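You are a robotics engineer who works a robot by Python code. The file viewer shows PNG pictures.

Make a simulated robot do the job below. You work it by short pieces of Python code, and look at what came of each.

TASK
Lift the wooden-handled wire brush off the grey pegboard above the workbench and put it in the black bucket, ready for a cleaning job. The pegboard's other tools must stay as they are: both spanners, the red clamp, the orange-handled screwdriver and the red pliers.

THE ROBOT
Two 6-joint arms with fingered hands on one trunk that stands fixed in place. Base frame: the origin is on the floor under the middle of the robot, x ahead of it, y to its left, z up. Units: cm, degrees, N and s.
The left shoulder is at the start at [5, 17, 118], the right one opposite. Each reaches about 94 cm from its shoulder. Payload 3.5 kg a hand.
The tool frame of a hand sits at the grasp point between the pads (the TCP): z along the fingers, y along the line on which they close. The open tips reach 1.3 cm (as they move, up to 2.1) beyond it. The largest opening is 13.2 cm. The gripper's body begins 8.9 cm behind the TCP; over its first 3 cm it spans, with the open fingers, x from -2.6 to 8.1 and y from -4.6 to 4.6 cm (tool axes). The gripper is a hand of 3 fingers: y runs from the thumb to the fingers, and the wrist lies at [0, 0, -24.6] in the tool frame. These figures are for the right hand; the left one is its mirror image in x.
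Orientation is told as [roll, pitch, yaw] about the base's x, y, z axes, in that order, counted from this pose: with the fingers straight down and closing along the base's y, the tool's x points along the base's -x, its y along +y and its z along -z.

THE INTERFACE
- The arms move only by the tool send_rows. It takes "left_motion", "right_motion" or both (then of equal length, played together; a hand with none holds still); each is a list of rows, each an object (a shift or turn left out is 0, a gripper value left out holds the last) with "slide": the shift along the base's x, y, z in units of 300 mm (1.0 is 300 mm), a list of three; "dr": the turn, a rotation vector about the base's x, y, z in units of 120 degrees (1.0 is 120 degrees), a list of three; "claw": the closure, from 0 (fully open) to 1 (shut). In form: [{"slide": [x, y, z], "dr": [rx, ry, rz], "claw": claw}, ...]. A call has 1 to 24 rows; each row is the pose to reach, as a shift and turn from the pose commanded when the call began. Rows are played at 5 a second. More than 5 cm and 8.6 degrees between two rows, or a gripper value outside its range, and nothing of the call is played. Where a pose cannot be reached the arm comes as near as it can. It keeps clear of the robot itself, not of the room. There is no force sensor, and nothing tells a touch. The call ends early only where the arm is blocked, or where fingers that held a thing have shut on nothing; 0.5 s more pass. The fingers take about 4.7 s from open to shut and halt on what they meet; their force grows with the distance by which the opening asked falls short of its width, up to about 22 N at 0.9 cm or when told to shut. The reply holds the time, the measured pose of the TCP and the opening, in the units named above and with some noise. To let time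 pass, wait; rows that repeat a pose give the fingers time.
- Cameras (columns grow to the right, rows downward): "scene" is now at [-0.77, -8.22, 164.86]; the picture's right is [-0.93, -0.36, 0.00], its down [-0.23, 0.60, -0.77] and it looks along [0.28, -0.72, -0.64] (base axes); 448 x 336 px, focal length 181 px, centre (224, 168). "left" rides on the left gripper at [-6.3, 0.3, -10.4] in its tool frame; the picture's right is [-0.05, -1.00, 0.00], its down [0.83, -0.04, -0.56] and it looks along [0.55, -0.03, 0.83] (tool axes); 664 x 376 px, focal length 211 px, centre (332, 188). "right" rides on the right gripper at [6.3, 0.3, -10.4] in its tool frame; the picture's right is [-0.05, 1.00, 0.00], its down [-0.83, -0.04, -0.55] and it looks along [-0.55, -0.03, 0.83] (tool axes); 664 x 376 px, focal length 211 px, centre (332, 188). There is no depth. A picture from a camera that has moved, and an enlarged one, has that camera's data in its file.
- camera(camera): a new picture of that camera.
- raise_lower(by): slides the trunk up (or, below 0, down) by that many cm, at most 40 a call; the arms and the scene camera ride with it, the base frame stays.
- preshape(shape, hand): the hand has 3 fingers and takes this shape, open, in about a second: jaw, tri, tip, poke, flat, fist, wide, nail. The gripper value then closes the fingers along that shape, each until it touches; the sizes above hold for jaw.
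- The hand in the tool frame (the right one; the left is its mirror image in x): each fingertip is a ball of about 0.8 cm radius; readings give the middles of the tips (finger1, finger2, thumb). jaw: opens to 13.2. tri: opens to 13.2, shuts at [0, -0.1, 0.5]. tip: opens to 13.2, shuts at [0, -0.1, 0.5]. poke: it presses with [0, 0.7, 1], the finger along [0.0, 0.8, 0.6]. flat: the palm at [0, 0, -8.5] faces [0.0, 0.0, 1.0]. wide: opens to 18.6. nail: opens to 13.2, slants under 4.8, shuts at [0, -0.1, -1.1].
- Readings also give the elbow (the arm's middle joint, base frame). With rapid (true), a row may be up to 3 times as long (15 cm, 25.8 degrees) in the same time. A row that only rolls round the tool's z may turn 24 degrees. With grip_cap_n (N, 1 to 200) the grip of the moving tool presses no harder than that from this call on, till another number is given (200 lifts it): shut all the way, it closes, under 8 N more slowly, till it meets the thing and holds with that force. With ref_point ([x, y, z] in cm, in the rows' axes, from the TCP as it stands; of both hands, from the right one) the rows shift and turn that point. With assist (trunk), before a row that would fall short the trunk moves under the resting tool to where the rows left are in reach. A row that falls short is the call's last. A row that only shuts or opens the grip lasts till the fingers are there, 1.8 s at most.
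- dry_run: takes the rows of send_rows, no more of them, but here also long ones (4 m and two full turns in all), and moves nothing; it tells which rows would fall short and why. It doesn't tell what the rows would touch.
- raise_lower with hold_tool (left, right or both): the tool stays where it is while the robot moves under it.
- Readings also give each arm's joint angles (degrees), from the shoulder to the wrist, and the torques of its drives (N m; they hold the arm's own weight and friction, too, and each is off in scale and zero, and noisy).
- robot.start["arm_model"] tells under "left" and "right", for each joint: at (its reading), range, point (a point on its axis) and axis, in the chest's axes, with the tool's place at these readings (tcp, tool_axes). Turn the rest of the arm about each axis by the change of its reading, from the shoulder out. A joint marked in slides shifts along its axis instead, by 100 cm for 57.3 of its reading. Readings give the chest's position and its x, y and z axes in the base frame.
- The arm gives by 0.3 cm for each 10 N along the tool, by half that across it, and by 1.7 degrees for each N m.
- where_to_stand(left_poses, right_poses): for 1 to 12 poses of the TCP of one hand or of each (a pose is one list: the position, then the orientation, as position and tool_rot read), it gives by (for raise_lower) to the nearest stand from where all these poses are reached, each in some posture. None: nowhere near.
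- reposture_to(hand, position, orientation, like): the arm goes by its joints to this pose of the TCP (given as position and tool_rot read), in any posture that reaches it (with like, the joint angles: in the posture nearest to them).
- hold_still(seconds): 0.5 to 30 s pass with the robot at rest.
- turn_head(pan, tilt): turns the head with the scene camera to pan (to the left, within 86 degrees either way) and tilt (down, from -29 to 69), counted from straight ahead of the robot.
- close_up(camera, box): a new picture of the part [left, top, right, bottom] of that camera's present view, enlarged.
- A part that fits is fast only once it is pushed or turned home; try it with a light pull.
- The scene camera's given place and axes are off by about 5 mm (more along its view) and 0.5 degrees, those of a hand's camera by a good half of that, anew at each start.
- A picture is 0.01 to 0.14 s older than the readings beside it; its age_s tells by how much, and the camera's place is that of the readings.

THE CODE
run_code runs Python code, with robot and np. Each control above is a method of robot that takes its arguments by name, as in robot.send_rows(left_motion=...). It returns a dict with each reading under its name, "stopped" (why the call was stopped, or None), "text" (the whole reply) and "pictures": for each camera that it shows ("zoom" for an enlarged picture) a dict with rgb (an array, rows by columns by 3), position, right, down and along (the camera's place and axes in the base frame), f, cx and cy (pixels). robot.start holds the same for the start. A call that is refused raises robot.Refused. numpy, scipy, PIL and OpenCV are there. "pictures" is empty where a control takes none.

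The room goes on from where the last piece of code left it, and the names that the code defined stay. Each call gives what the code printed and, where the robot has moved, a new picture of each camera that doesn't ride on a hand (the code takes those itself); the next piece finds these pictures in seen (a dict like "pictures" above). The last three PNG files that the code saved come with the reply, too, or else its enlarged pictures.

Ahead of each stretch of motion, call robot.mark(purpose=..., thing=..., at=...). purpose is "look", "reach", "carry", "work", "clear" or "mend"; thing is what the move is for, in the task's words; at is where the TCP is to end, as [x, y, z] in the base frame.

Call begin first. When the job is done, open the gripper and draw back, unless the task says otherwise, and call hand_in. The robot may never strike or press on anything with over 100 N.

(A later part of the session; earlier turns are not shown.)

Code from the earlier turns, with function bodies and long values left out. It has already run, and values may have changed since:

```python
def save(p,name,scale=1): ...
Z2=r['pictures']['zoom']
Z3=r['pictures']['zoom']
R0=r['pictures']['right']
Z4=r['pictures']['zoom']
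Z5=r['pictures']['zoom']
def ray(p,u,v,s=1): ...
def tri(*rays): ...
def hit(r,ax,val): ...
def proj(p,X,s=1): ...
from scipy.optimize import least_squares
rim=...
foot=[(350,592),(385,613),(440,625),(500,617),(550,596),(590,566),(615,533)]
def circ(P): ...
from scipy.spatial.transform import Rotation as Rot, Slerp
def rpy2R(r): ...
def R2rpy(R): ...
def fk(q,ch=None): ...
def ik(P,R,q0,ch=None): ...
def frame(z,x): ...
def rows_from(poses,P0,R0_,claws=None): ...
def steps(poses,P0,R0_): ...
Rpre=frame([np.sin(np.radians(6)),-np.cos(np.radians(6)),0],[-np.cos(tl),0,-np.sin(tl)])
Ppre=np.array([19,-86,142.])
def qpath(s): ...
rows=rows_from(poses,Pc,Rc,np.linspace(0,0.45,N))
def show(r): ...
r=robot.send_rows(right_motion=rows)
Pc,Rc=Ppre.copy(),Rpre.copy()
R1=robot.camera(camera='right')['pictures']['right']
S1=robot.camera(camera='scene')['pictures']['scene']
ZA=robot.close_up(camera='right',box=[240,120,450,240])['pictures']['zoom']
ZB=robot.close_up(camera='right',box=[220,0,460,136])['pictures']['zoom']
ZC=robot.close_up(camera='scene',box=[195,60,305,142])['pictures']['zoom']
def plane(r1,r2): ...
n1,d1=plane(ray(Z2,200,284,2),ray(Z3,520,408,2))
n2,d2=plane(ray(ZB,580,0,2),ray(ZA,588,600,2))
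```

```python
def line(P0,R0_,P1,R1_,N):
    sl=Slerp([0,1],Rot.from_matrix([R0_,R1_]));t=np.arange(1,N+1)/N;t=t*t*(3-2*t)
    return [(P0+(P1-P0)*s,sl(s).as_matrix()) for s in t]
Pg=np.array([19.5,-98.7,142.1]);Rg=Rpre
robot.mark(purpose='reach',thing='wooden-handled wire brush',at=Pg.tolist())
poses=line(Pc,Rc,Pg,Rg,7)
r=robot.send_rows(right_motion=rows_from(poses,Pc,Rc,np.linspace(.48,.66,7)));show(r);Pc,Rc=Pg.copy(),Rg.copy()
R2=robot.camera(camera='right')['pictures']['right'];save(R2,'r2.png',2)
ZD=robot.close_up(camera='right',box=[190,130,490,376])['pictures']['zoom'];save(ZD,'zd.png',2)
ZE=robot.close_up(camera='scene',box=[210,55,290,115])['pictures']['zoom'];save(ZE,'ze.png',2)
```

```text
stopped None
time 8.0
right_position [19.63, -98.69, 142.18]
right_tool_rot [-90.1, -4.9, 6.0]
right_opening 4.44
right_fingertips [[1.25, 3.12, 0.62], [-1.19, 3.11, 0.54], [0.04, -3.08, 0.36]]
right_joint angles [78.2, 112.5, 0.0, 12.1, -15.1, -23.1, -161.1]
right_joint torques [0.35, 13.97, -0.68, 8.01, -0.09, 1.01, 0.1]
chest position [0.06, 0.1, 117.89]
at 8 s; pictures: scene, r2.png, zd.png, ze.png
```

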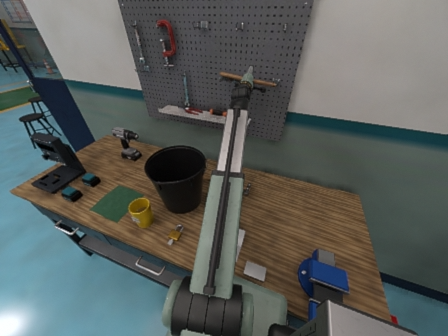

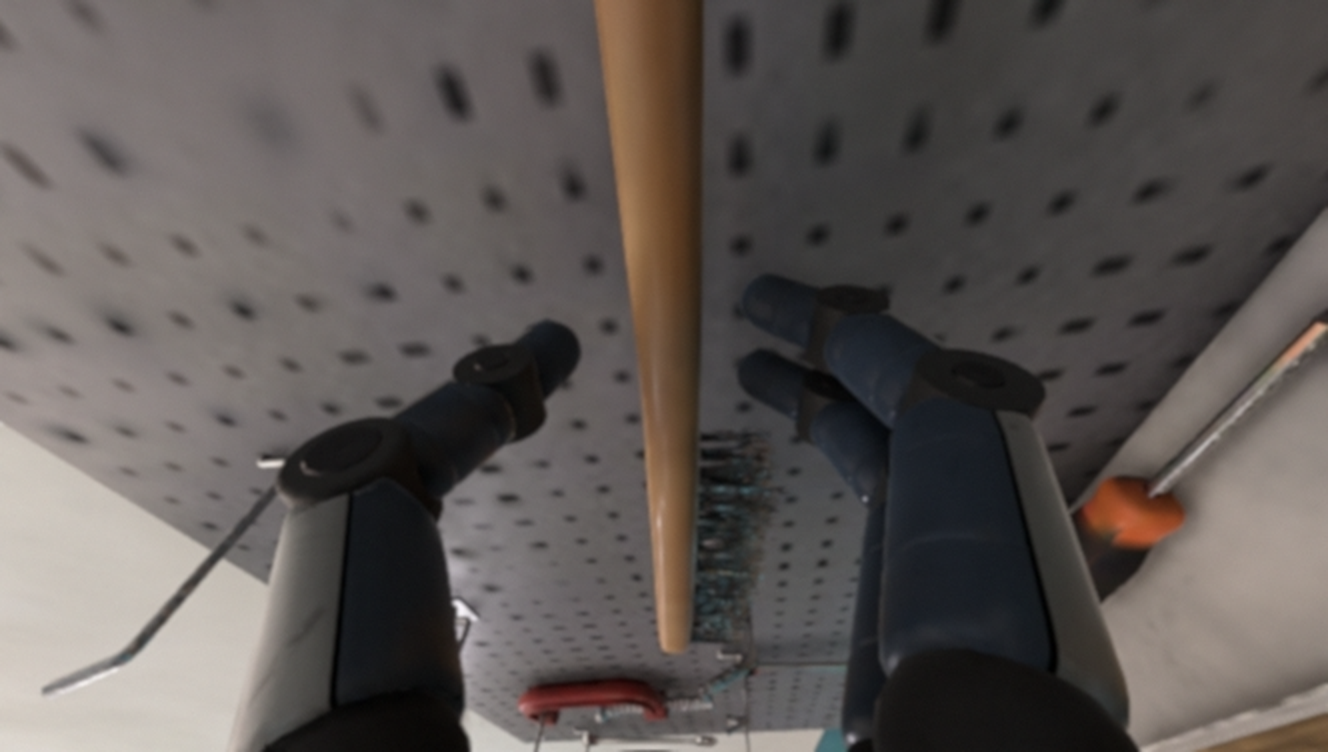

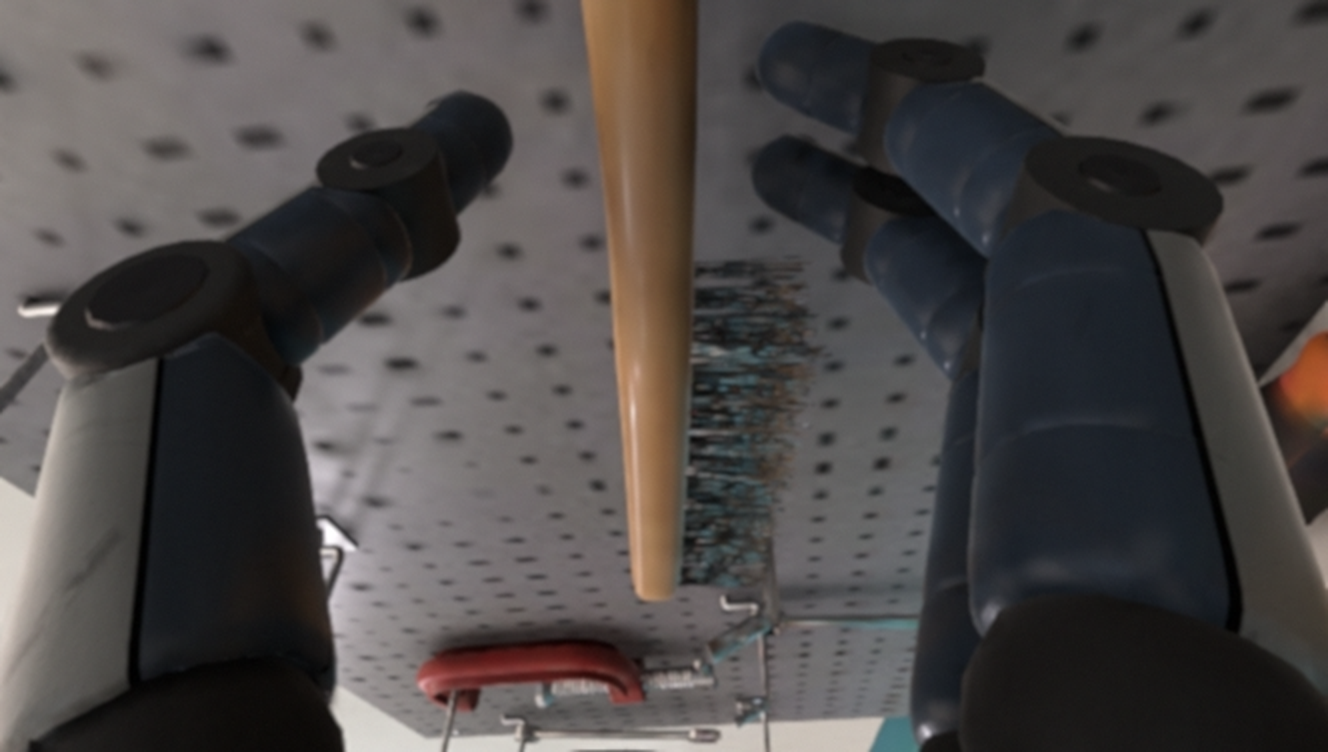

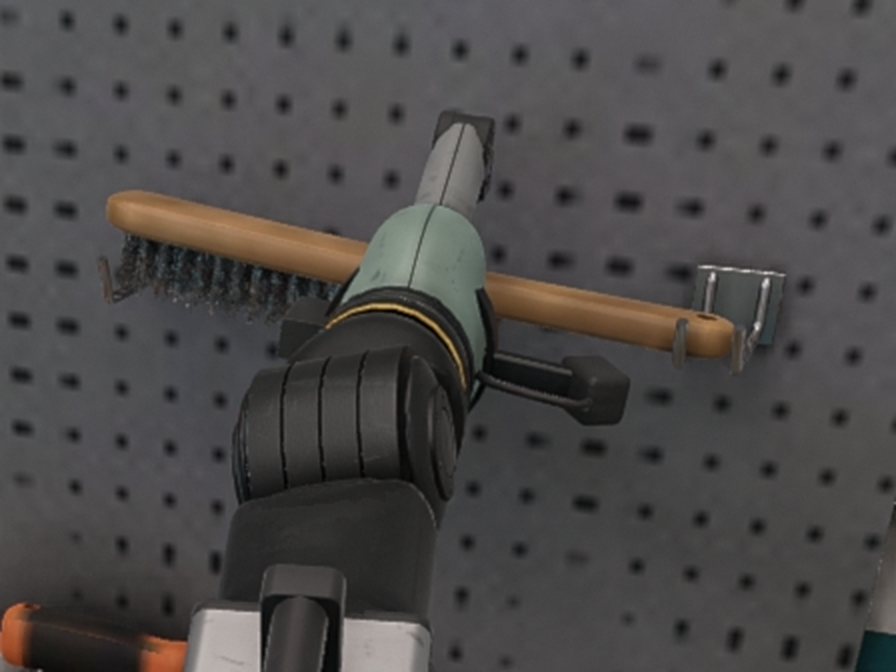

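```python
print('head front corner',tri(ray(ZD,655,598,2),ray(ZA,590,636,2)))
print('bristle start back root',tri(ray(ZD,694,263,2),ray(ZA,622,82,2)))
print('bristle end front root',tri(ray(ZD,682,584,2),ray(ZA,620,610,2)))
print('hook bend',tri(ray(ZD,770,620,2),ray(ZA,742,642,2)))
# thickness consistency vs depth
for yb in (-98.5,-99,-99.5,-100):
    o=[]
    for p,v,(a,b) in [(ZB,400,(557,646)),(ZB,700,(578,654)),(R2,200,(617,702)),(ZD,150,(599,696))]:
        A,B=hit(ray(p,a,v,2),1,yb),hit(ray(p,b,v,2),1,yb);o.append([A[0],(A[2]+B[2])/2,np.linalg.norm(A-B)])
    print(yb,np.array(o).ravel())
Pm=np.array(r['right_position']);Rm=rpy2R(r['right_tool_rot'])
print([Pm+Rm@t for t in r['right_fingertips']]);print([proj(ZD,Pm+Rm@t,2) for t in r['right_fingertips']])
```

```text
head front corner (array([ 33.38, -95.59, 143.64]), [0.02, 0.02])
bristle start back root (array([ 21.76, -97.73, 141.41]), [0.04, 0.04])
bristle end front root (array([ 32.79, -95.71, 142.85]), [0.04, 0.04])
hook bend (array([ 33.18, -94.83, 140.44]), [0.04, 0.04])
-98.5 [ 15.87 141.63   1.5   21.15 142.14   1.5   14.96 141.61   1.85  19.28
 141.97   1.8 ]
-99 [ 15.96 141.65   1.54  21.36 142.16   1.54  15.11 141.63   1.95  19.65
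 142.01   1.89]
-99.5 [ 16.06 141.66   1.57  21.58 142.19   1.57  15.25 141.65   2.05  20.02
 142.05   1.99]
-100 [ 16.15 141.68   1.6   21.79 142.21   1.61  15.4  141.67   2.14  20.39
 142.09   2.08]
[array([ 18.72, -99.41, 138.97]), array([ 21.13, -99.08, 139.18]), array([ 19.37, -99.07, 145.25])]
[array([801.76,  71.92]), array([792.01, 182.84]), array([480.78, 150.06])]
at 8 s; pictures: none, as the robot has not moved
```

```python
for yb in (-101,-102,-102.5,-103,-104):
    a=hit(ray(ZB,218,401,2),1,yb);b=hit(ray(ZB,1257,239,2),1,yb)
    c_=hit(ray(R2,415,211,2),1,yb);d_=hit(ray(R2,1103,109,2),1,yb);print(yb,a,(b-a)/8,c_,(d_-c_)/8)
print('hook tip',tri(ray(ZD,708,656,2),ray(ZA,662,680,2)))
print('upper hook tip',tri(ray(R2,43,692,2),ray(R1,308,417,2)),'base',tri(ray(R2,260,462,2),ray(R1,390,328,2)))
for X in ([33.38,-95.59,143.64],[21.76,-97.73,141.41],[33.18,-94.83,140.44]): print(proj(Z2,X,2))
ZF=robot.close_up(camera='right',box=[270,200,410,350])['pictures']['zoom'];save(ZF,'zf.png',2)
```

```text
-101 [  15.46 -101.    148.83] [ 0.01  0.   -2.36] [  15.18 -101.    148.48] [ 0.01  0.   -2.23]
-102 [  15.61 -102.    149.15] [ 0.01  0.   -2.45] [  15.42 -102.    149.08] [ 0.01  0.   -2.42]
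-102.5 [  15.69 -102.5   149.31] [ 0.01  0.   -2.5 ] [  15.55 -102.5   149.39] [ 0.01  0.   -2.51]
-103 [  15.76 -103.    149.46] [ 0.02  0.   -2.55] [  15.67 -103.    149.69] [ 0.01  0.   -2.6 ]
-104 [  15.91 -104.    149.78] [ 0.02  0.   -2.64] [  15.92 -104.    150.29] [ 0.01  0.   -2.79]
hook tip (array([ 33.28, -94.11, 142.19]), [0.06, 0.06])
upper hook tip (array([ 25.35, -93.02, 162.42]), [0.07, 0.07]) base (array([  25.56, -102.19,  162.51]), [0.06, 0.06])
[223.57 329.73]
[723.5  458.19]
[220.21 485.7 ]
at 8 s; pictures: zf.png
```

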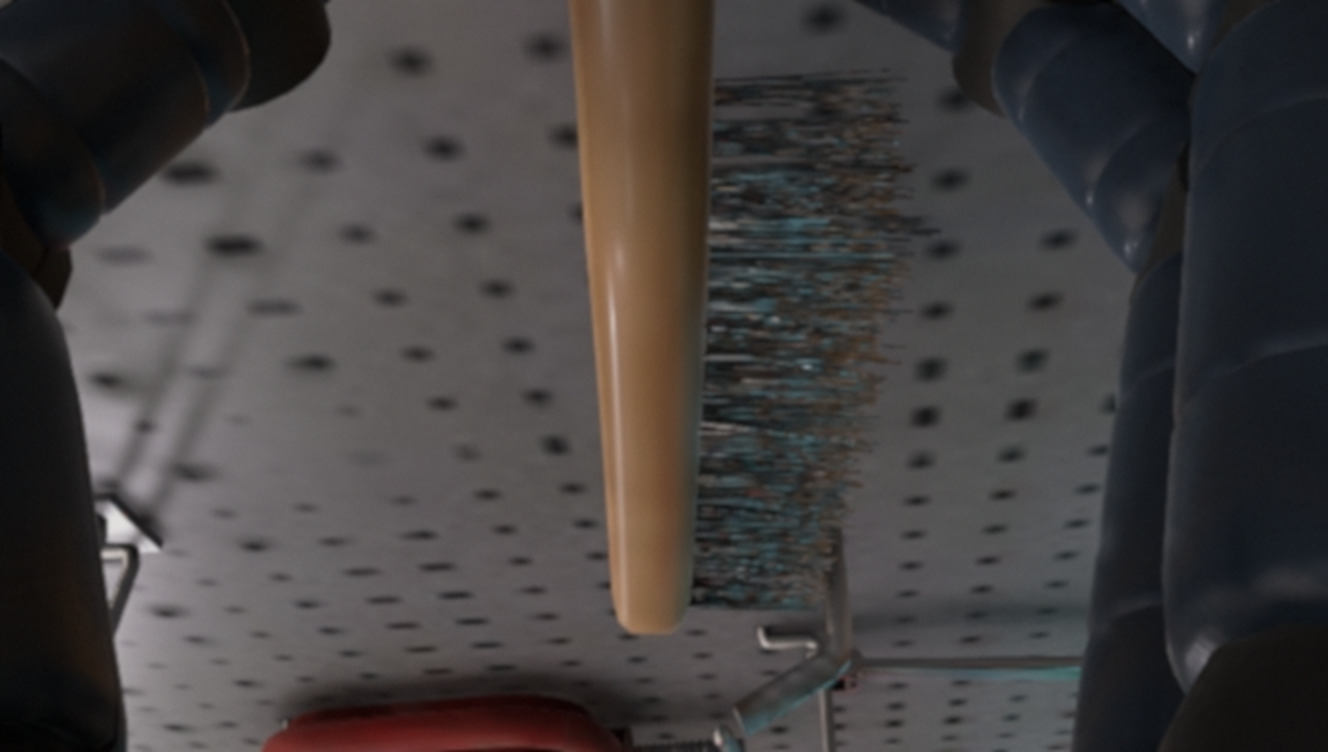

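```python
Pg=np.array([18.5,-96.15,141.85])
robot.mark(purpose='reach',thing='wooden-handled wire brush',at=Pg.tolist())
poses=line(Pc,Rc,Pg,Rg,3)+[(Pg,Rg)]
r=robot.send_rows(right_motion=rows_from(poses,Pc,Rc,[.69,.72,.76,1]));show(r);Pc=Pg.copy()
R3=robot.camera(camera='right')['pictures']['right'];save(R3,'r3.png',2)
ZG=robot.close_up(camera='right',box=[190,110,490,356])['pictures']['zoom'];save(ZG,'zg.png',2)
ZH=robot.close_up(camera='scene',box=[210,55,290,115])['pictures']['zoom'];save(ZH,'zh.png',2)
```

```text
stopped None
time 10.5
right_position [18.54, -96.2, 141.9]
right_tool_rot [-90.1, -4.9, 5.9]
right_opening 0.96
right_fingertips [[1.2, 1.28, 0.51], [-1.17, 1.28, 0.48], [0.02, -1.25, 0.29]]
right_joint angles [78.6, 113.3, 0.0, 10.7, -13.6, -23.8, -162.5]
right_joint torques [0.27, 14.05, -0.69, 8.83, -0.12, 1.21, 0.15]
chest position [0.06, 0.09, 117.89]
at 11 s; pictures: scene, r3.png, zg.png, zh.png
```

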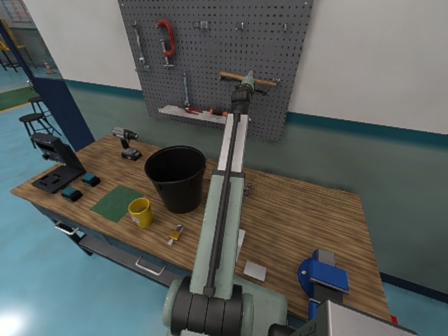

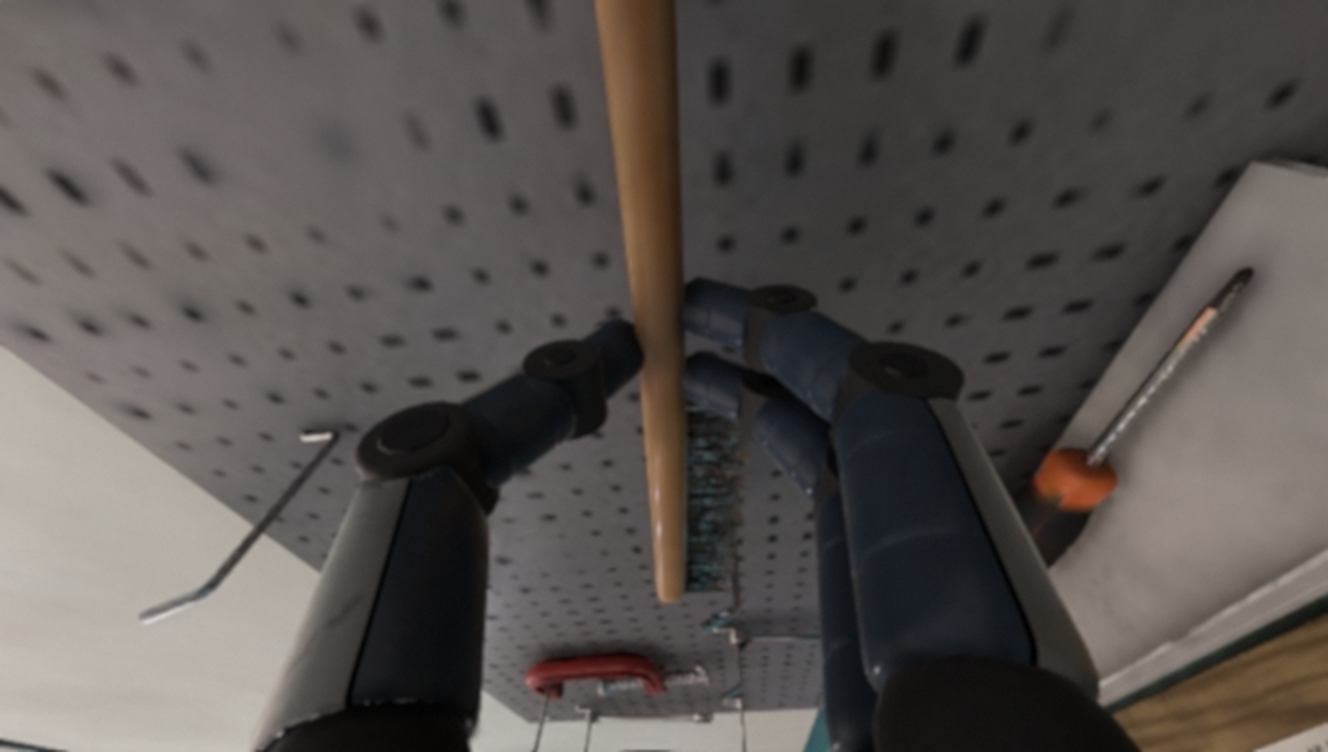

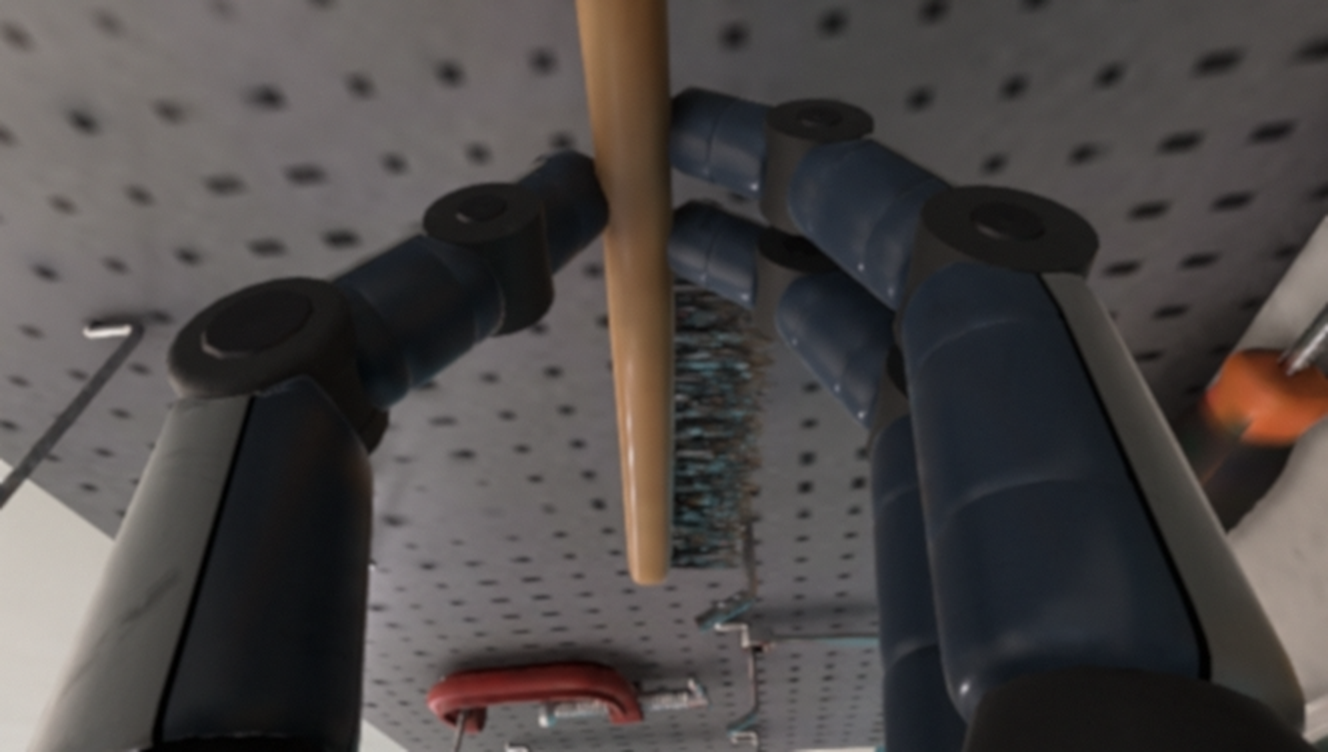

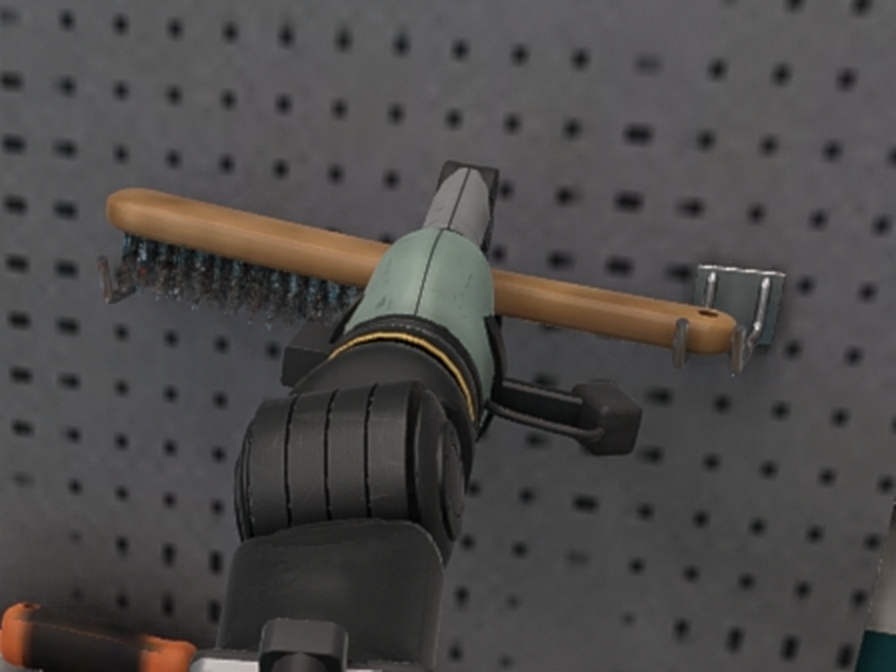

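```python
Pm=np.array(r['right_position']);Rm=rpy2R(r['right_tool_rot'])
toT=lambda X:Rm.T@(np.array(X)-Pm)
print('head',toT([33.9,-96.7,143.7]),'tail',toT([7.0,-96.7,140.8]))
# scene camera correction from hand-camera points
obs=[(Z2,(163,290),[33.38,-95.59,143.64]),(Z2,(166,444),[33.18,-94.83,140.44]),(Z2,(151,373),[33.28,-94.11,142.19]),(Z2,(672,425),[21.76,-97.73,141.41])]
A=np.array([ray(p,*uv,2)[1] for p,uv,X in obs]);B=np.array([(np.array(X)-p['position'])/np.linalg.norm(np.array(X)-p['position']) for p,uv,X in obs])
w=np.cross(A,B).mean(0);print(np.degrees(w));Cc=Rot.from_rotvec(w).as_matrix()
def toolhit(p,u,v,y=0,corr=True):
    o,d=ray(p,u,v,2);d=Cc@d if corr else d;return hit((toT(o),Rm.T@d),1,y)
for n,uv,y in [('box top far',(303,322),-1),('box top near',(287,347),-1),('box low near',(283,384),1),('cam',(610,418),0),('camout',(641,410),0),('flangeL',(297,385),0),('flangeR',(475,410),0),('wristL',(237,480),0),('wristR',(460,470),0),('tail',(738,333),0),('head',(107,207),0)]:
    print(n,toolhit(ZH,*uv,y),toolhit(ZH,*uv,y,False))
```

```text
head [-15.33  -0.49   2.08] tail [11.58  0.11 -0.69]
[ 0.39  0.34 -0.75]
box top far [ -4.35  -1.   -10.95] [-5.88 -1.   -9.03]
box top near [ -4.3  -1.  -14.1] [ -5.77  -1.   -12.33]
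box low near [ -4.66   1.   -11.85] [ -6.16   1.   -10.12]
cam [  7.41   0.   -12.54] [  6.2    0.   -10.81]
camout [  8.42   0.   -11.07] [ 7.21  0.   -9.28]
flangeL [ -3.66   0.   -14.81] [ -5.09   0.   -13.15]
flangeR [  2.72   0.   -14.18] [  1.43   0.   -12.51]
wristL [ -3.61   0.   -24.82] [ -4.86   0.   -23.55]
wristR [  3.05   0.   -20.38] [  1.86   0.   -18.96]
tail [11.51  0.    0.55] [10.21  0.    2.85]
head [-15.88   0.     3.74] [-18.05   0.     6.39]
at 11 s; pictures: none, as the robot has not moved
```

```python
from scipy.interpolate import BSpline
HEAD=np.array([-15.35,-0.3,2.1]);TAIL=np.array([11.6,0.1,-0.7])
def Rplace(az,tilt,side=0):
    h=np.array([np.cos(np.radians(az)),np.sin(np.radians(az)),0]);t=np.radians(tilt)
    R=frame(-h*np.sin(t)+[0,0,-np.cos(t)],-h)
    ax=R@(TAIL-HEAD);ax/=np.linalg.norm(ax)
    return Rot.from_rotvec(ax*np.radians(side)).as_matrix()@R
Ph=np.array([40,-62.5,130.])
for side in (-20,0,15,25):
    Rh=Rplace(20,32,side);print(side,ik(Ph,Rh,np.array([45,115,0,11,-20,-100,-150.])),Ph+Rh@HEAD,Ph+Rh@TAIL)
for side in (0,15,25):
    Rh=Rplace(10,32,side);print(side,ik(Ph,Rh,np.array([45,115,0,11,-20,-100,-150.])),Ph+Rh@HEAD,Ph+Rh@TAIL)
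```

```text
-20 [  45.01  114.59   -0.     19.82  -30.13 -143.36 -167.01] [ 51.23 -58.54 120.09] [ 31.02 -65.48 136.74]
0 [  40.93  117.76    0.     16.49  -36.32 -128.53 -171.36] [ 51.29 -58.71 120.08] [ 31.07 -65.64 136.74]
15 [  38.21  119.53    0.     13.43  -39.73 -116.63 -173.39] [ 51.35 -58.82 120.11] [ 31.13 -65.76 136.77]
25 [  36.7   120.33   -0.     11.19  -41.59 -108.22 -174.42] [ 51.4  -58.89 120.15] [ 31.18 -65.82 136.8 ]
0 [  42.06  117.06   -0.     17.46  -34.57 -132.53 -162.39] [ 51.78 -60.73 120.08] [ 30.66 -64.05 136.74]
15 [  38.63  118.51   -0.     14.65  -40.48 -121.26 -165.32] [ 51.82 -60.85 120.11] [ 30.7  -64.17 136.77]
25 [  36.55  119.1     0.     12.55  -43.85 -113.3  -166.6 ] [ 51.86 -60.92 120.15] [ 30.74 -64.24 136.8 ]
at 11 s; pictures: none, as the robot has not moved
```

```python
Ph=np.array([39.5,-61.5,130.]);Rh=Rplace(10,32,30)
ctrl=np.array([Pc,Pc+[0,0,2.5],Pc+[0,0,4.6],Pc+[0,4,5],[20,-83,146.5],[29,-68,143],[38.5,-62,136],Ph])
k=2;n=len(ctrl);sp=BSpline(np.r_[[0]*k,np.linspace(0,1,n-k+1),[1]*k],ctrl,k)
tt=np.linspace(0,1,600);PP=sp(tt);L=np.r_[0,np.cumsum(np.linalg.norm(np.diff(PP,axis=0),axis=1))];print(L[-1])
vel=np.array([.6,1,1.2,1.3,1.5,1.9,2.4,2.8,3,3,3,3,3,3,3,3,3,3,3,3,2.8,2.4,1.8,1.0]);dist=np.cumsum(vel)/vel.sum()*L[-1]
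sl=Slerp([0,1],Rot.from_matrix([Rc,Rh]))
poses=[];q=np.array(r['right_joint angles'])
for d_ in dist:
    P=sp(np.interp(d_,L,tt));s=np.clip((d_-9)/(L[-1]-9),0,1);R=sl(s).as_matrix();poses.append((P,R))
    q=ik(P,R,q);print(P,q,P+R@HEAD,P+R@TAIL)
print(steps(poses,Pc,Rc).max(0))
rows=rows_from(poses,Pc,Rc);print(robot.dry_run(right_motion=rows)['text'])
```

```text
53.30868661809635
[ 18.5  -96.15 142.41] [  78.63  113.74    0.     10.82  -13.13  -24.3  -163.  ] [ 33.9  -96.64 144.06] [  6.94 -96.66 141.3 ]
[ 18.5  -96.15 143.35] [  78.63  114.54    0.     11.04  -12.74  -25.08 -163.43] [ 33.9  -96.64 145.  ] [  6.94 -96.66 142.24]
[ 18.5  -96.15 144.48] [  78.63  115.49   -0.     11.32  -12.31  -26.01 -163.91] [ 33.9  -96.64 146.13] [  6.94 -96.66 143.37]
[ 18.5 -96.1 145.7] [  78.62  116.52   -0.     11.6   -11.9   -27.02 -164.37] [ 33.9  -96.6  147.34] [  6.94 -96.61 144.58]
[ 18.5  -95.01 146.5 ] [  78.4   117.63    0.     11.26  -11.94  -28.15 -164.44] [ 33.9  -95.51 148.14] [  6.94 -95.52 145.38]
[ 18.53 -93.24 146.72] [  77.98  118.57   -0.     10.45  -12.43  -29.14 -164.1 ] [ 33.93 -93.74 148.36] [  6.97 -93.75 145.6 ]
[ 18.75 -91.   146.76] [  77.18  119.76    0.      9.44  -13.5   -30.87 -163.57] [ 34.16 -91.52 148.31] [  7.19 -91.49 145.7 ]
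[ 19.12 -88.39 146.7 ] [  75.77  122.18    0.      8.71  -14.86  -37.04 -164.99] [ 34.58 -89.12 147.52] [  7.52 -88.73 146.15]
[ 19.7  -85.64 146.54] [  73.83  124.66    0.      8.06  -16.87  -43.64 -166.13] [ 35.17 -86.55 146.55] [  8.08 -85.85 146.54]
[ 20.63 -83.   146.22] [  71.26  126.81    0.      7.59  -19.61  -50.12 -166.76] [ 36.07 -84.03 145.41] [  9.02 -83.11 146.78]
[ 21.78 -80.46 145.79] [  68.2   128.67   -0.      7.28  -22.71  -56.5  -167.18] [ 37.15 -81.57 144.17] [ 10.21 -80.51 146.92]
[ 23.06 -78.   145.31] [  64.77  130.21   -0.      7.14  -26.01  -62.77 -167.51] [ 38.32 -79.14 142.86] [ 11.56 -78.01 146.99]
[ 24.44 -75.6  144.77] [  61.07  131.42   -0.      7.13  -29.38  -68.93 -167.8 ] [ 39.55 -76.71 141.52] [ 13.04 -75.62 147.02]
[ 25.91 -73.27 144.16] [  57.19  132.25    0.      7.25  -32.74  -74.9  -168.03] [ 40.83 -74.31 140.11] [ 14.63 -73.33 146.96]
[ 27.49 -71.05 143.41] [  53.24  132.58   -0.      7.48  -36.01  -80.6  -168.17] [ 42.18 -71.98 138.57] [ 16.36 -71.19 146.75]
[ 29.18 -68.99 142.5 ] [  49.36  132.39   -0.      7.81  -39.03  -85.97 -168.18] [ 43.61 -69.74 136.89] [ 18.22 -69.24 146.36]
[ 31.   -67.14 141.4 ] [  45.7   131.65   -0.      8.26  -41.66  -90.95 -168.05] [ 45.13 -67.67 135.05] [ 20.24 -67.53 145.78]
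[ 32.93 -65.55 140.09] [  42.43  130.38    0.      8.82  -43.76  -95.46 -167.8 ] [ 46.73 -65.82 133.04] [ 22.39 -66.12 144.97]
[ 34.91 -64.27 138.56] [  39.67  128.62   -0.      9.47  -45.23  -99.47 -167.47] [ 48.35 -64.22 130.83] [ 24.62 -65.04 143.9 ]
[ 36.68 -63.17 136.66] [  37.52  126.52    0.     10.04  -46.07 -103.   -167.16] [ 49.72 -62.76 128.3 ] [ 26.65 -64.17 142.45]
[ 38.02 -62.35 134.55] [  36.12  124.29   -0.     10.45  -46.31 -105.81 -166.95] [ 50.68 -61.58 125.64] [ 28.26 -63.6  140.73]
[ 38.87 -61.84 132.53] [  35.39  122.23    0.     10.72  -46.17 -107.85 -166.91] [ 51.18 -60.73 123.18] [ 29.35 -63.33 139.02]
[ 39.32 -61.59 130.92] [  35.11  120.61    0.     10.87  -45.89 -109.16 -166.98] [ 51.35 -60.21 121.25] [ 29.98 -63.26 137.63]
[ 39.5 -61.5 130. ] [  35.06  119.7     0.     10.95  -45.69 -109.82 -167.06] [ 51.38 -59.96 120.17] [ 30.26 -63.27 136.82]
[2.82 4.49]
every row is in reach
right fingertips at the last pose, as now bent (base frame): [[37.7, -61.0, 129.8], [39.6, -60.5, 128.5], [39.8, -62.6, 130.3]]
at 11 s; pictures: scene
```

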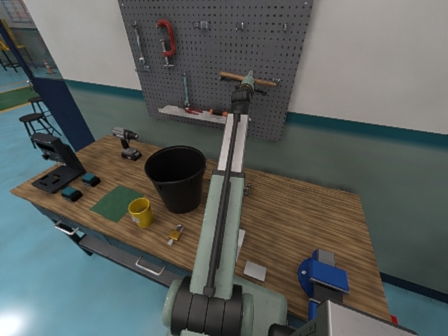

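```python
robot.mark(purpose='carry',thing='wooden-handled wire brush',at=Ph.tolist())
r=robot.send_rows(right_motion=rows);show(r);Pc,Rc=Ph.copy(),Rh.copy()
R4=robot.camera(camera='right')['pictures']['right'];save(R4,'r4.png',2)
S4=robot.camera(camera='scene')['pictures']['scene'];save(S4,'s4.png',3)
ZI=robot.close_up(camera='scene',box=[100,80,260,230])['pictures']['zoom'];save(ZI,'zi.png',2)
```

```text
stopped None
time 16.3
right_position [39.49, -61.42, 129.89]
right_tool_rot [-28.2, 33.0, 13.1]
right_opening 0.96
right_fingertips [[1.15, 1.18, 0.56], [-1.17, 1.28, 0.48], [0.02, -1.25, 0.29]]
right_joint angles [35.0, 119.8, 0.0, 10.9, -45.7, -110.0, -166.8]
right_joint torques [0.93, 12.91, -0.82, 11.74, -0.66, 0.43, 0.09]
chest position [0.1, 0.13, 117.89]
at 16 s; pictures: scene, r4.png, s4.png, zi.png
```

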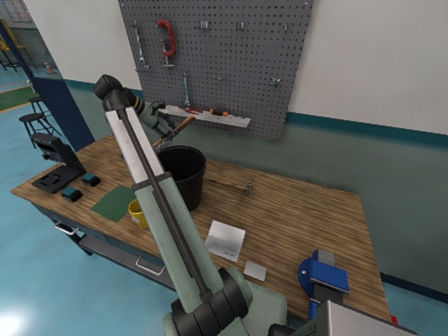

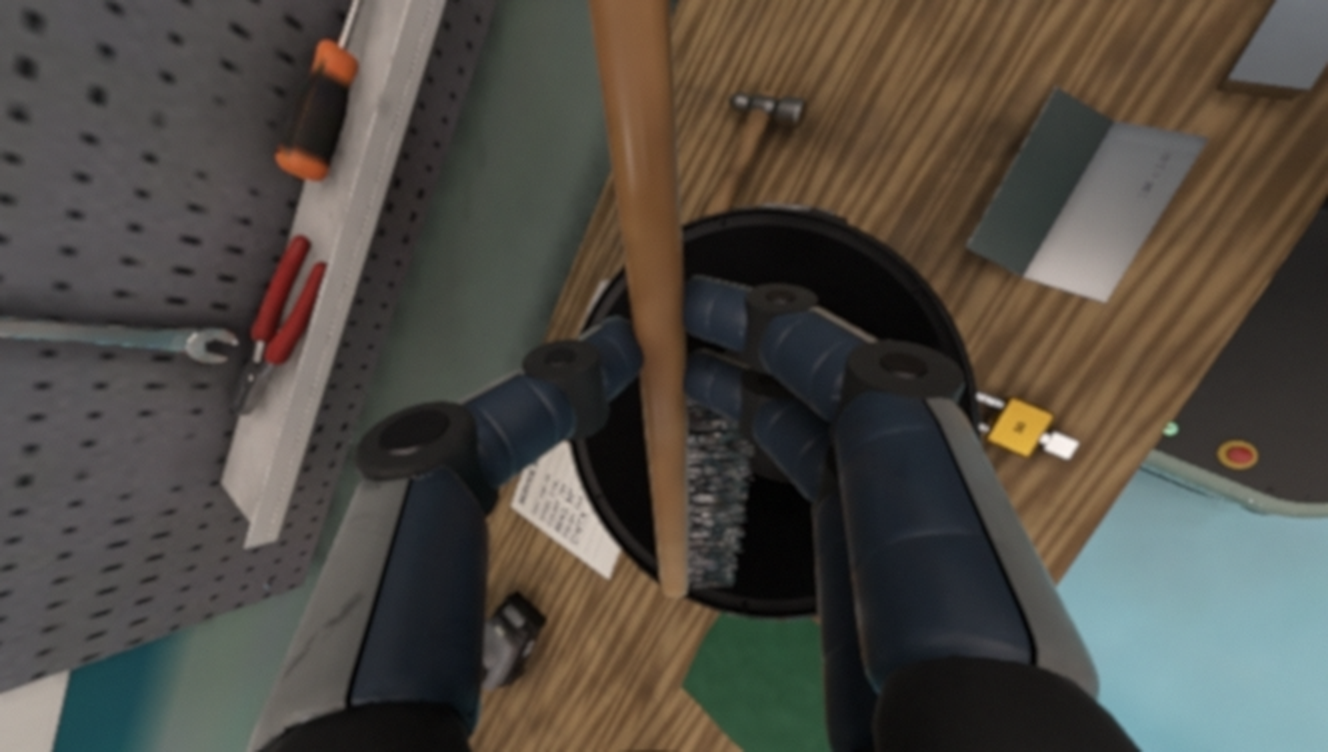

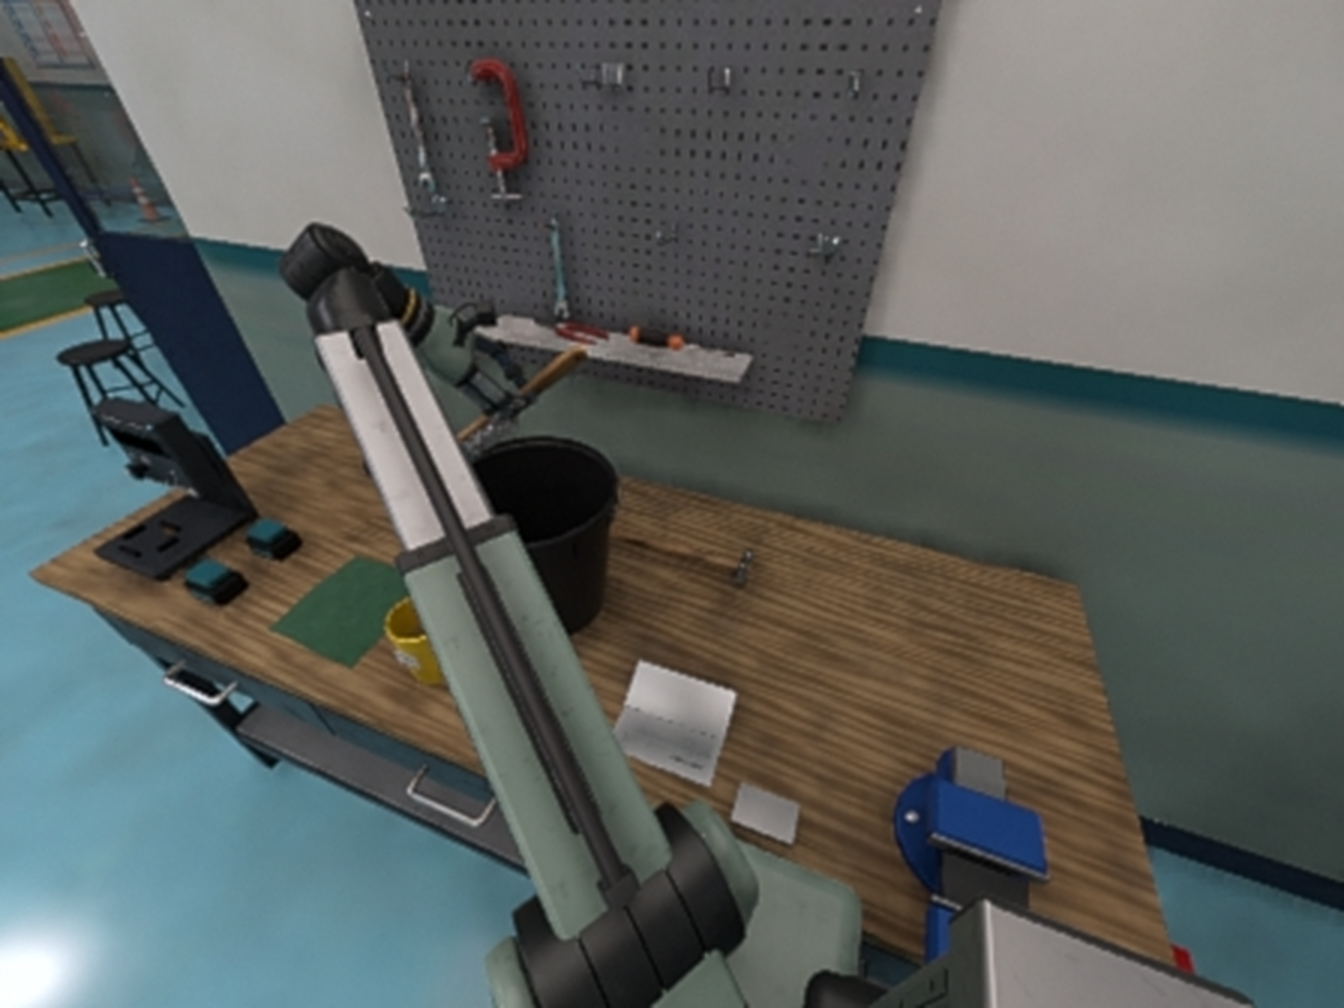

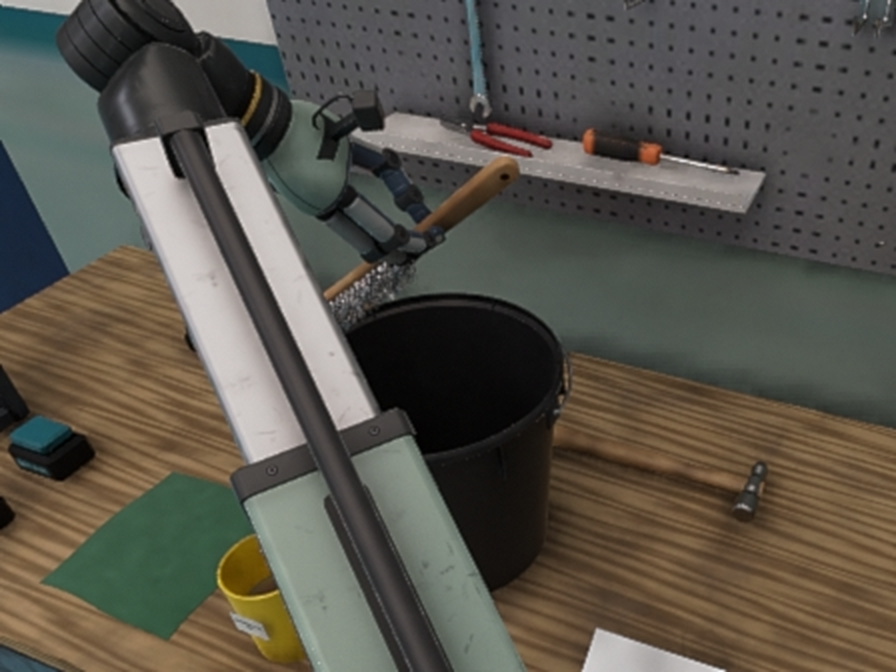

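```python
def saveg(p,name,scale=2,g=0.5):
    a=(np.asarray(p['rgb'])/255.)**g*255;save({'rgb':a},name,scale)
ZJ=robot.close_up(camera='right',box=[270,95,510,320])['pictures']['zoom'];saveg(ZJ,'zj.png')
ZK=robot.close_up(camera='scene',box=[160,205,280,295])['pictures']['zoom'];save(ZK,'zk.png',2)
ZL=robot.close_up(camera='scene',box=[130,95,210,155])['pictures']['zoom'];save(ZL,'zl.png',2)
```

```text
at 16 s; pictures: zj.png, zk.png, zl.png
```

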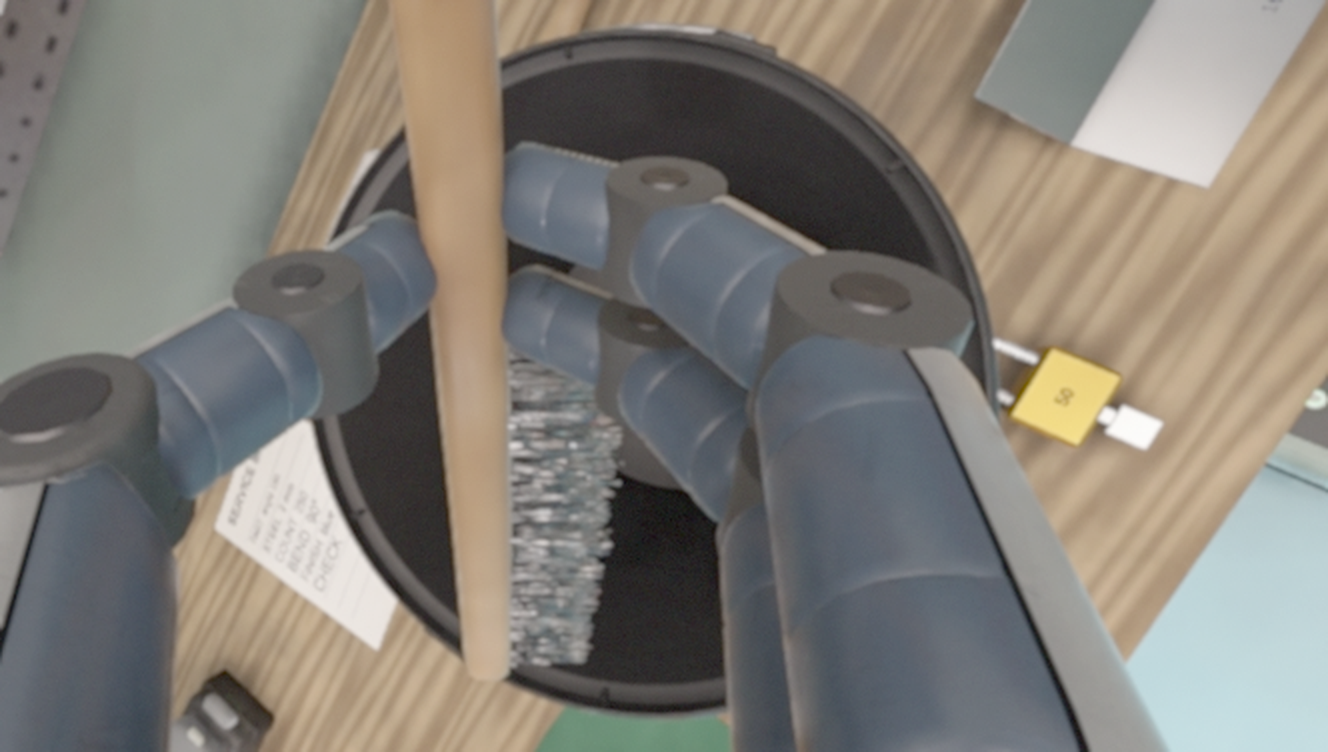

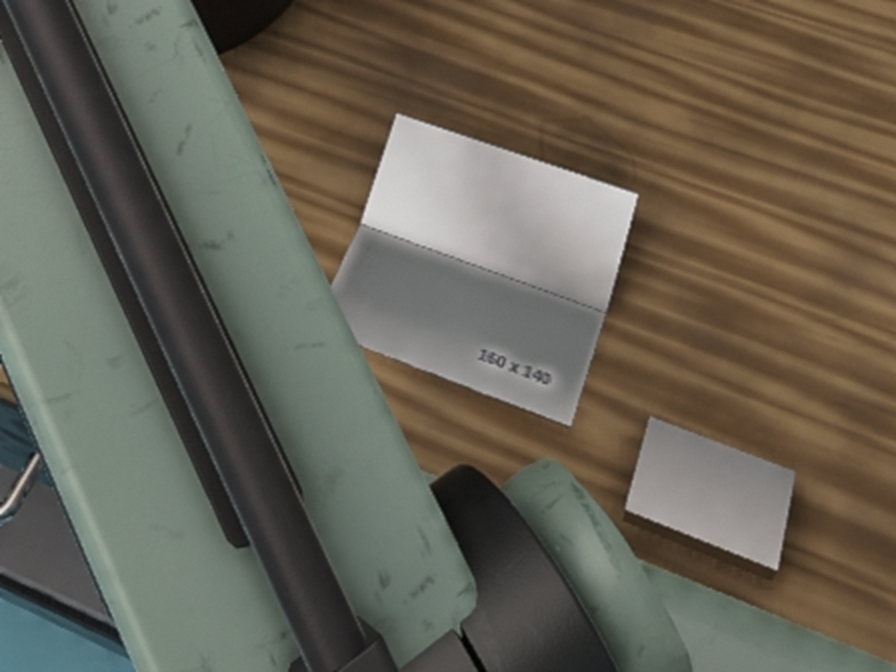

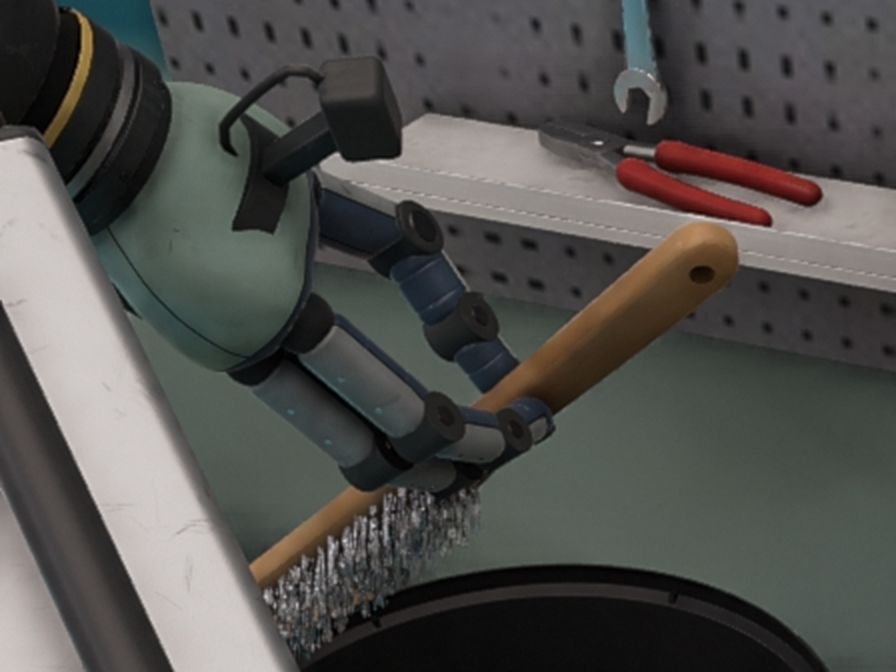

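```python
Pm=np.array(r['right_position']);Rm=rpy2R(r['right_tool_rot'])
tracks=[
 [(ZK,397,114),(R4,968,247)],[(ZK,638,194),(R4,1058,89)],[(ZK,362,224),(R4,1025,277)],[(ZK,606,312),(R4,1114,122)],[(ZK,571,425),(R4,1206,138)],[(ZK,651,417),(R4,1228,79)],
 [(Z2,163,290),(ZD,655,598),(ZA,590,636)],[(Z2,166,444),(ZD,770,620),(ZA,742,642)],[(Z2,151,373),(ZD,708,656),(ZA,662,680)],
 [(Z4,647,252),(R0,70,172)],[(Z4,375,529),(R0,353,167)],[(Z4,90,402),(R0,440,399)],[(Z4,385,155),(R0,234,401),(R4,683,686)],
 [(ZC,415,551),(R1,1270,148)],[(ZC,455,481),(R1,1052,106),(R3,1252,162)],[(ZC,406,479),(R1,1049,178),(R3,1251,269)]]
def isS(p): return p['position'][2]>160
def cray(p,u,v,x):
    o,d=ray(p,u,v,2)
    if isS(p): return o+x[3:6],Rot.from_rotvec(np.radians(x[:3])).apply(d)
    M=np.c_[p['right'],p['down'],p['along']]
    return o+M@x[9:12],Rot.from_rotvec(M@np.radians(x[6:9])).apply(d)
rimJ=[(505,59),(570,36),(650,31),(800,68),(870,113),(935,190),(980,285),(997,380),(715,713),(640,716),(570,706),(515,686),(450,650),(395,598),(345,520),(318,440),(338,222),(370,170),(400,133)]
def res(x):
    o=[]
    for t in tracks:
        rs=[cray(*a,x) for a in t];X,_=tri(*rs)
        for oo,d in rs: o+=list(np.cross(d,(X-oo)/np.linalg.norm(X-oo))/0.003)
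    c=x[12:]
    for p,pts,s in((ZJ,rimJ,.2),(Z5,rim[1:10],.3)):
        o+=[(np.linalg.norm(hit(cray(p,u,v,x),2,c[2])[:2]-c[:2])-c[3])/s for u,v in pts]
    o+=[(np.linalg.norm(hit(cray(Z5,u,v,x),2,c[4])[:2]-c[:2])-c[5])/.15 for u,v in foot]
    return np.r_[o,x[:6]/.5,x[6:12]/.3]
s=least_squares(res,np.r_[np.zeros(12),43,-61,114,14,89.5,10]);X_=s.x;print(X_,s.cost)
for t in tracks: print(tri(*[cray(*a,X_) for a in t]))
bc=X_[12:14]
print('inner ledge r',[np.linalg.norm(hit(cray(ZJ,u,v,X_),2,X_[14]-1.2)[:2]-bc).round(2) for u,v in [(650,58),(885,172),(640,683),(372,510)]])
print('floor disc r',[np.linalg.norm(hit(cray(ZJ,u,v,X_),2,90)[:2]-bc).round(2) for u,v in [(660,487),(625,476),(572,270)]])
print('tail',toT(hit(cray(ZL,728,236,X_),2,136.8)))
o,d=cray(ZL,728,236,X_);print(hit((toT(o),Rm.T@d),1,0))
o,d=cray(ZJ,487,680,X_);print('head corner',hit((toT(o),Rm.T@d),0,-15.0));
o,d=cray(ZJ,587,662,X_);print('bristle corner',hit((toT(o),Rm.T@d),0,-14.4))
```

```text
[  0.16   0.51  -0.56  -0.11  -0.37  -0.36   0.11  -0.05  -0.1    0.07
  -0.01   0.2   43.04 -63.09 112.35  13.9   86.8   10.63] 6.511111001953651
(array([ 20.93, -54.06,  89.73]), [0.06, 0.06])
(array([  5.06, -53.99,  89.71]), [0.05, 0.05])
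(array([ 20.92, -48.01,  86.26]), [0.02, 0.02])
(array([  5.02, -48.1 ,  86.14]), [0.05, 0.05])
(array([  5.02, -41.26,  86.03]), [0.08, 0.08])
(array([  0.92, -42.59,  87.52]), [0.05, 0.05])
(array([ 33.54, -95.81, 143.58]), [0.03, 0.02, 0.03])
(array([ 33.21, -95.01, 140.41]), [0.05, 0.01, 0.05])
(array([ 33.28, -94.27, 142.14]), [0.02, 0.04, 0.06])
(array([ 64.47, -57.37,  86.61]), [0.01, 0.01])
(array([ 65.14, -37.99,  86.49]), [0.02, 0.02])
(array([ 84.39, -38.46,  86.97]), [0.05, 0.05])
(array([ 84.07, -58.15,  86.62]), [0.13, 0.09, 0.08])
(array([ 17.97, -92.7 , 120.42]), [0.02, 0.02])
(array([  17.84, -102.48,  120.97]), [0.01, 0.03, 0.02])
(array([ 20.61, -99.91, 121.72]), [0.04, 0.05, 0.08])
inner ledge r [np.float64(13.14), np.float64(13.23), np.float64(13.09), np.float64(13.14)]
floor disc r [np.float64(9.42), np.float64(9.42), np.float64(9.39)]
tail [11.5  -0.06 -0.84]
[11.54  0.   -0.89]
head corner [-15.    -0.21   1.27]
bristle corner [-14.4    2.8    1.41]
at 16 s; pictures: none, as the robot has not moved
```

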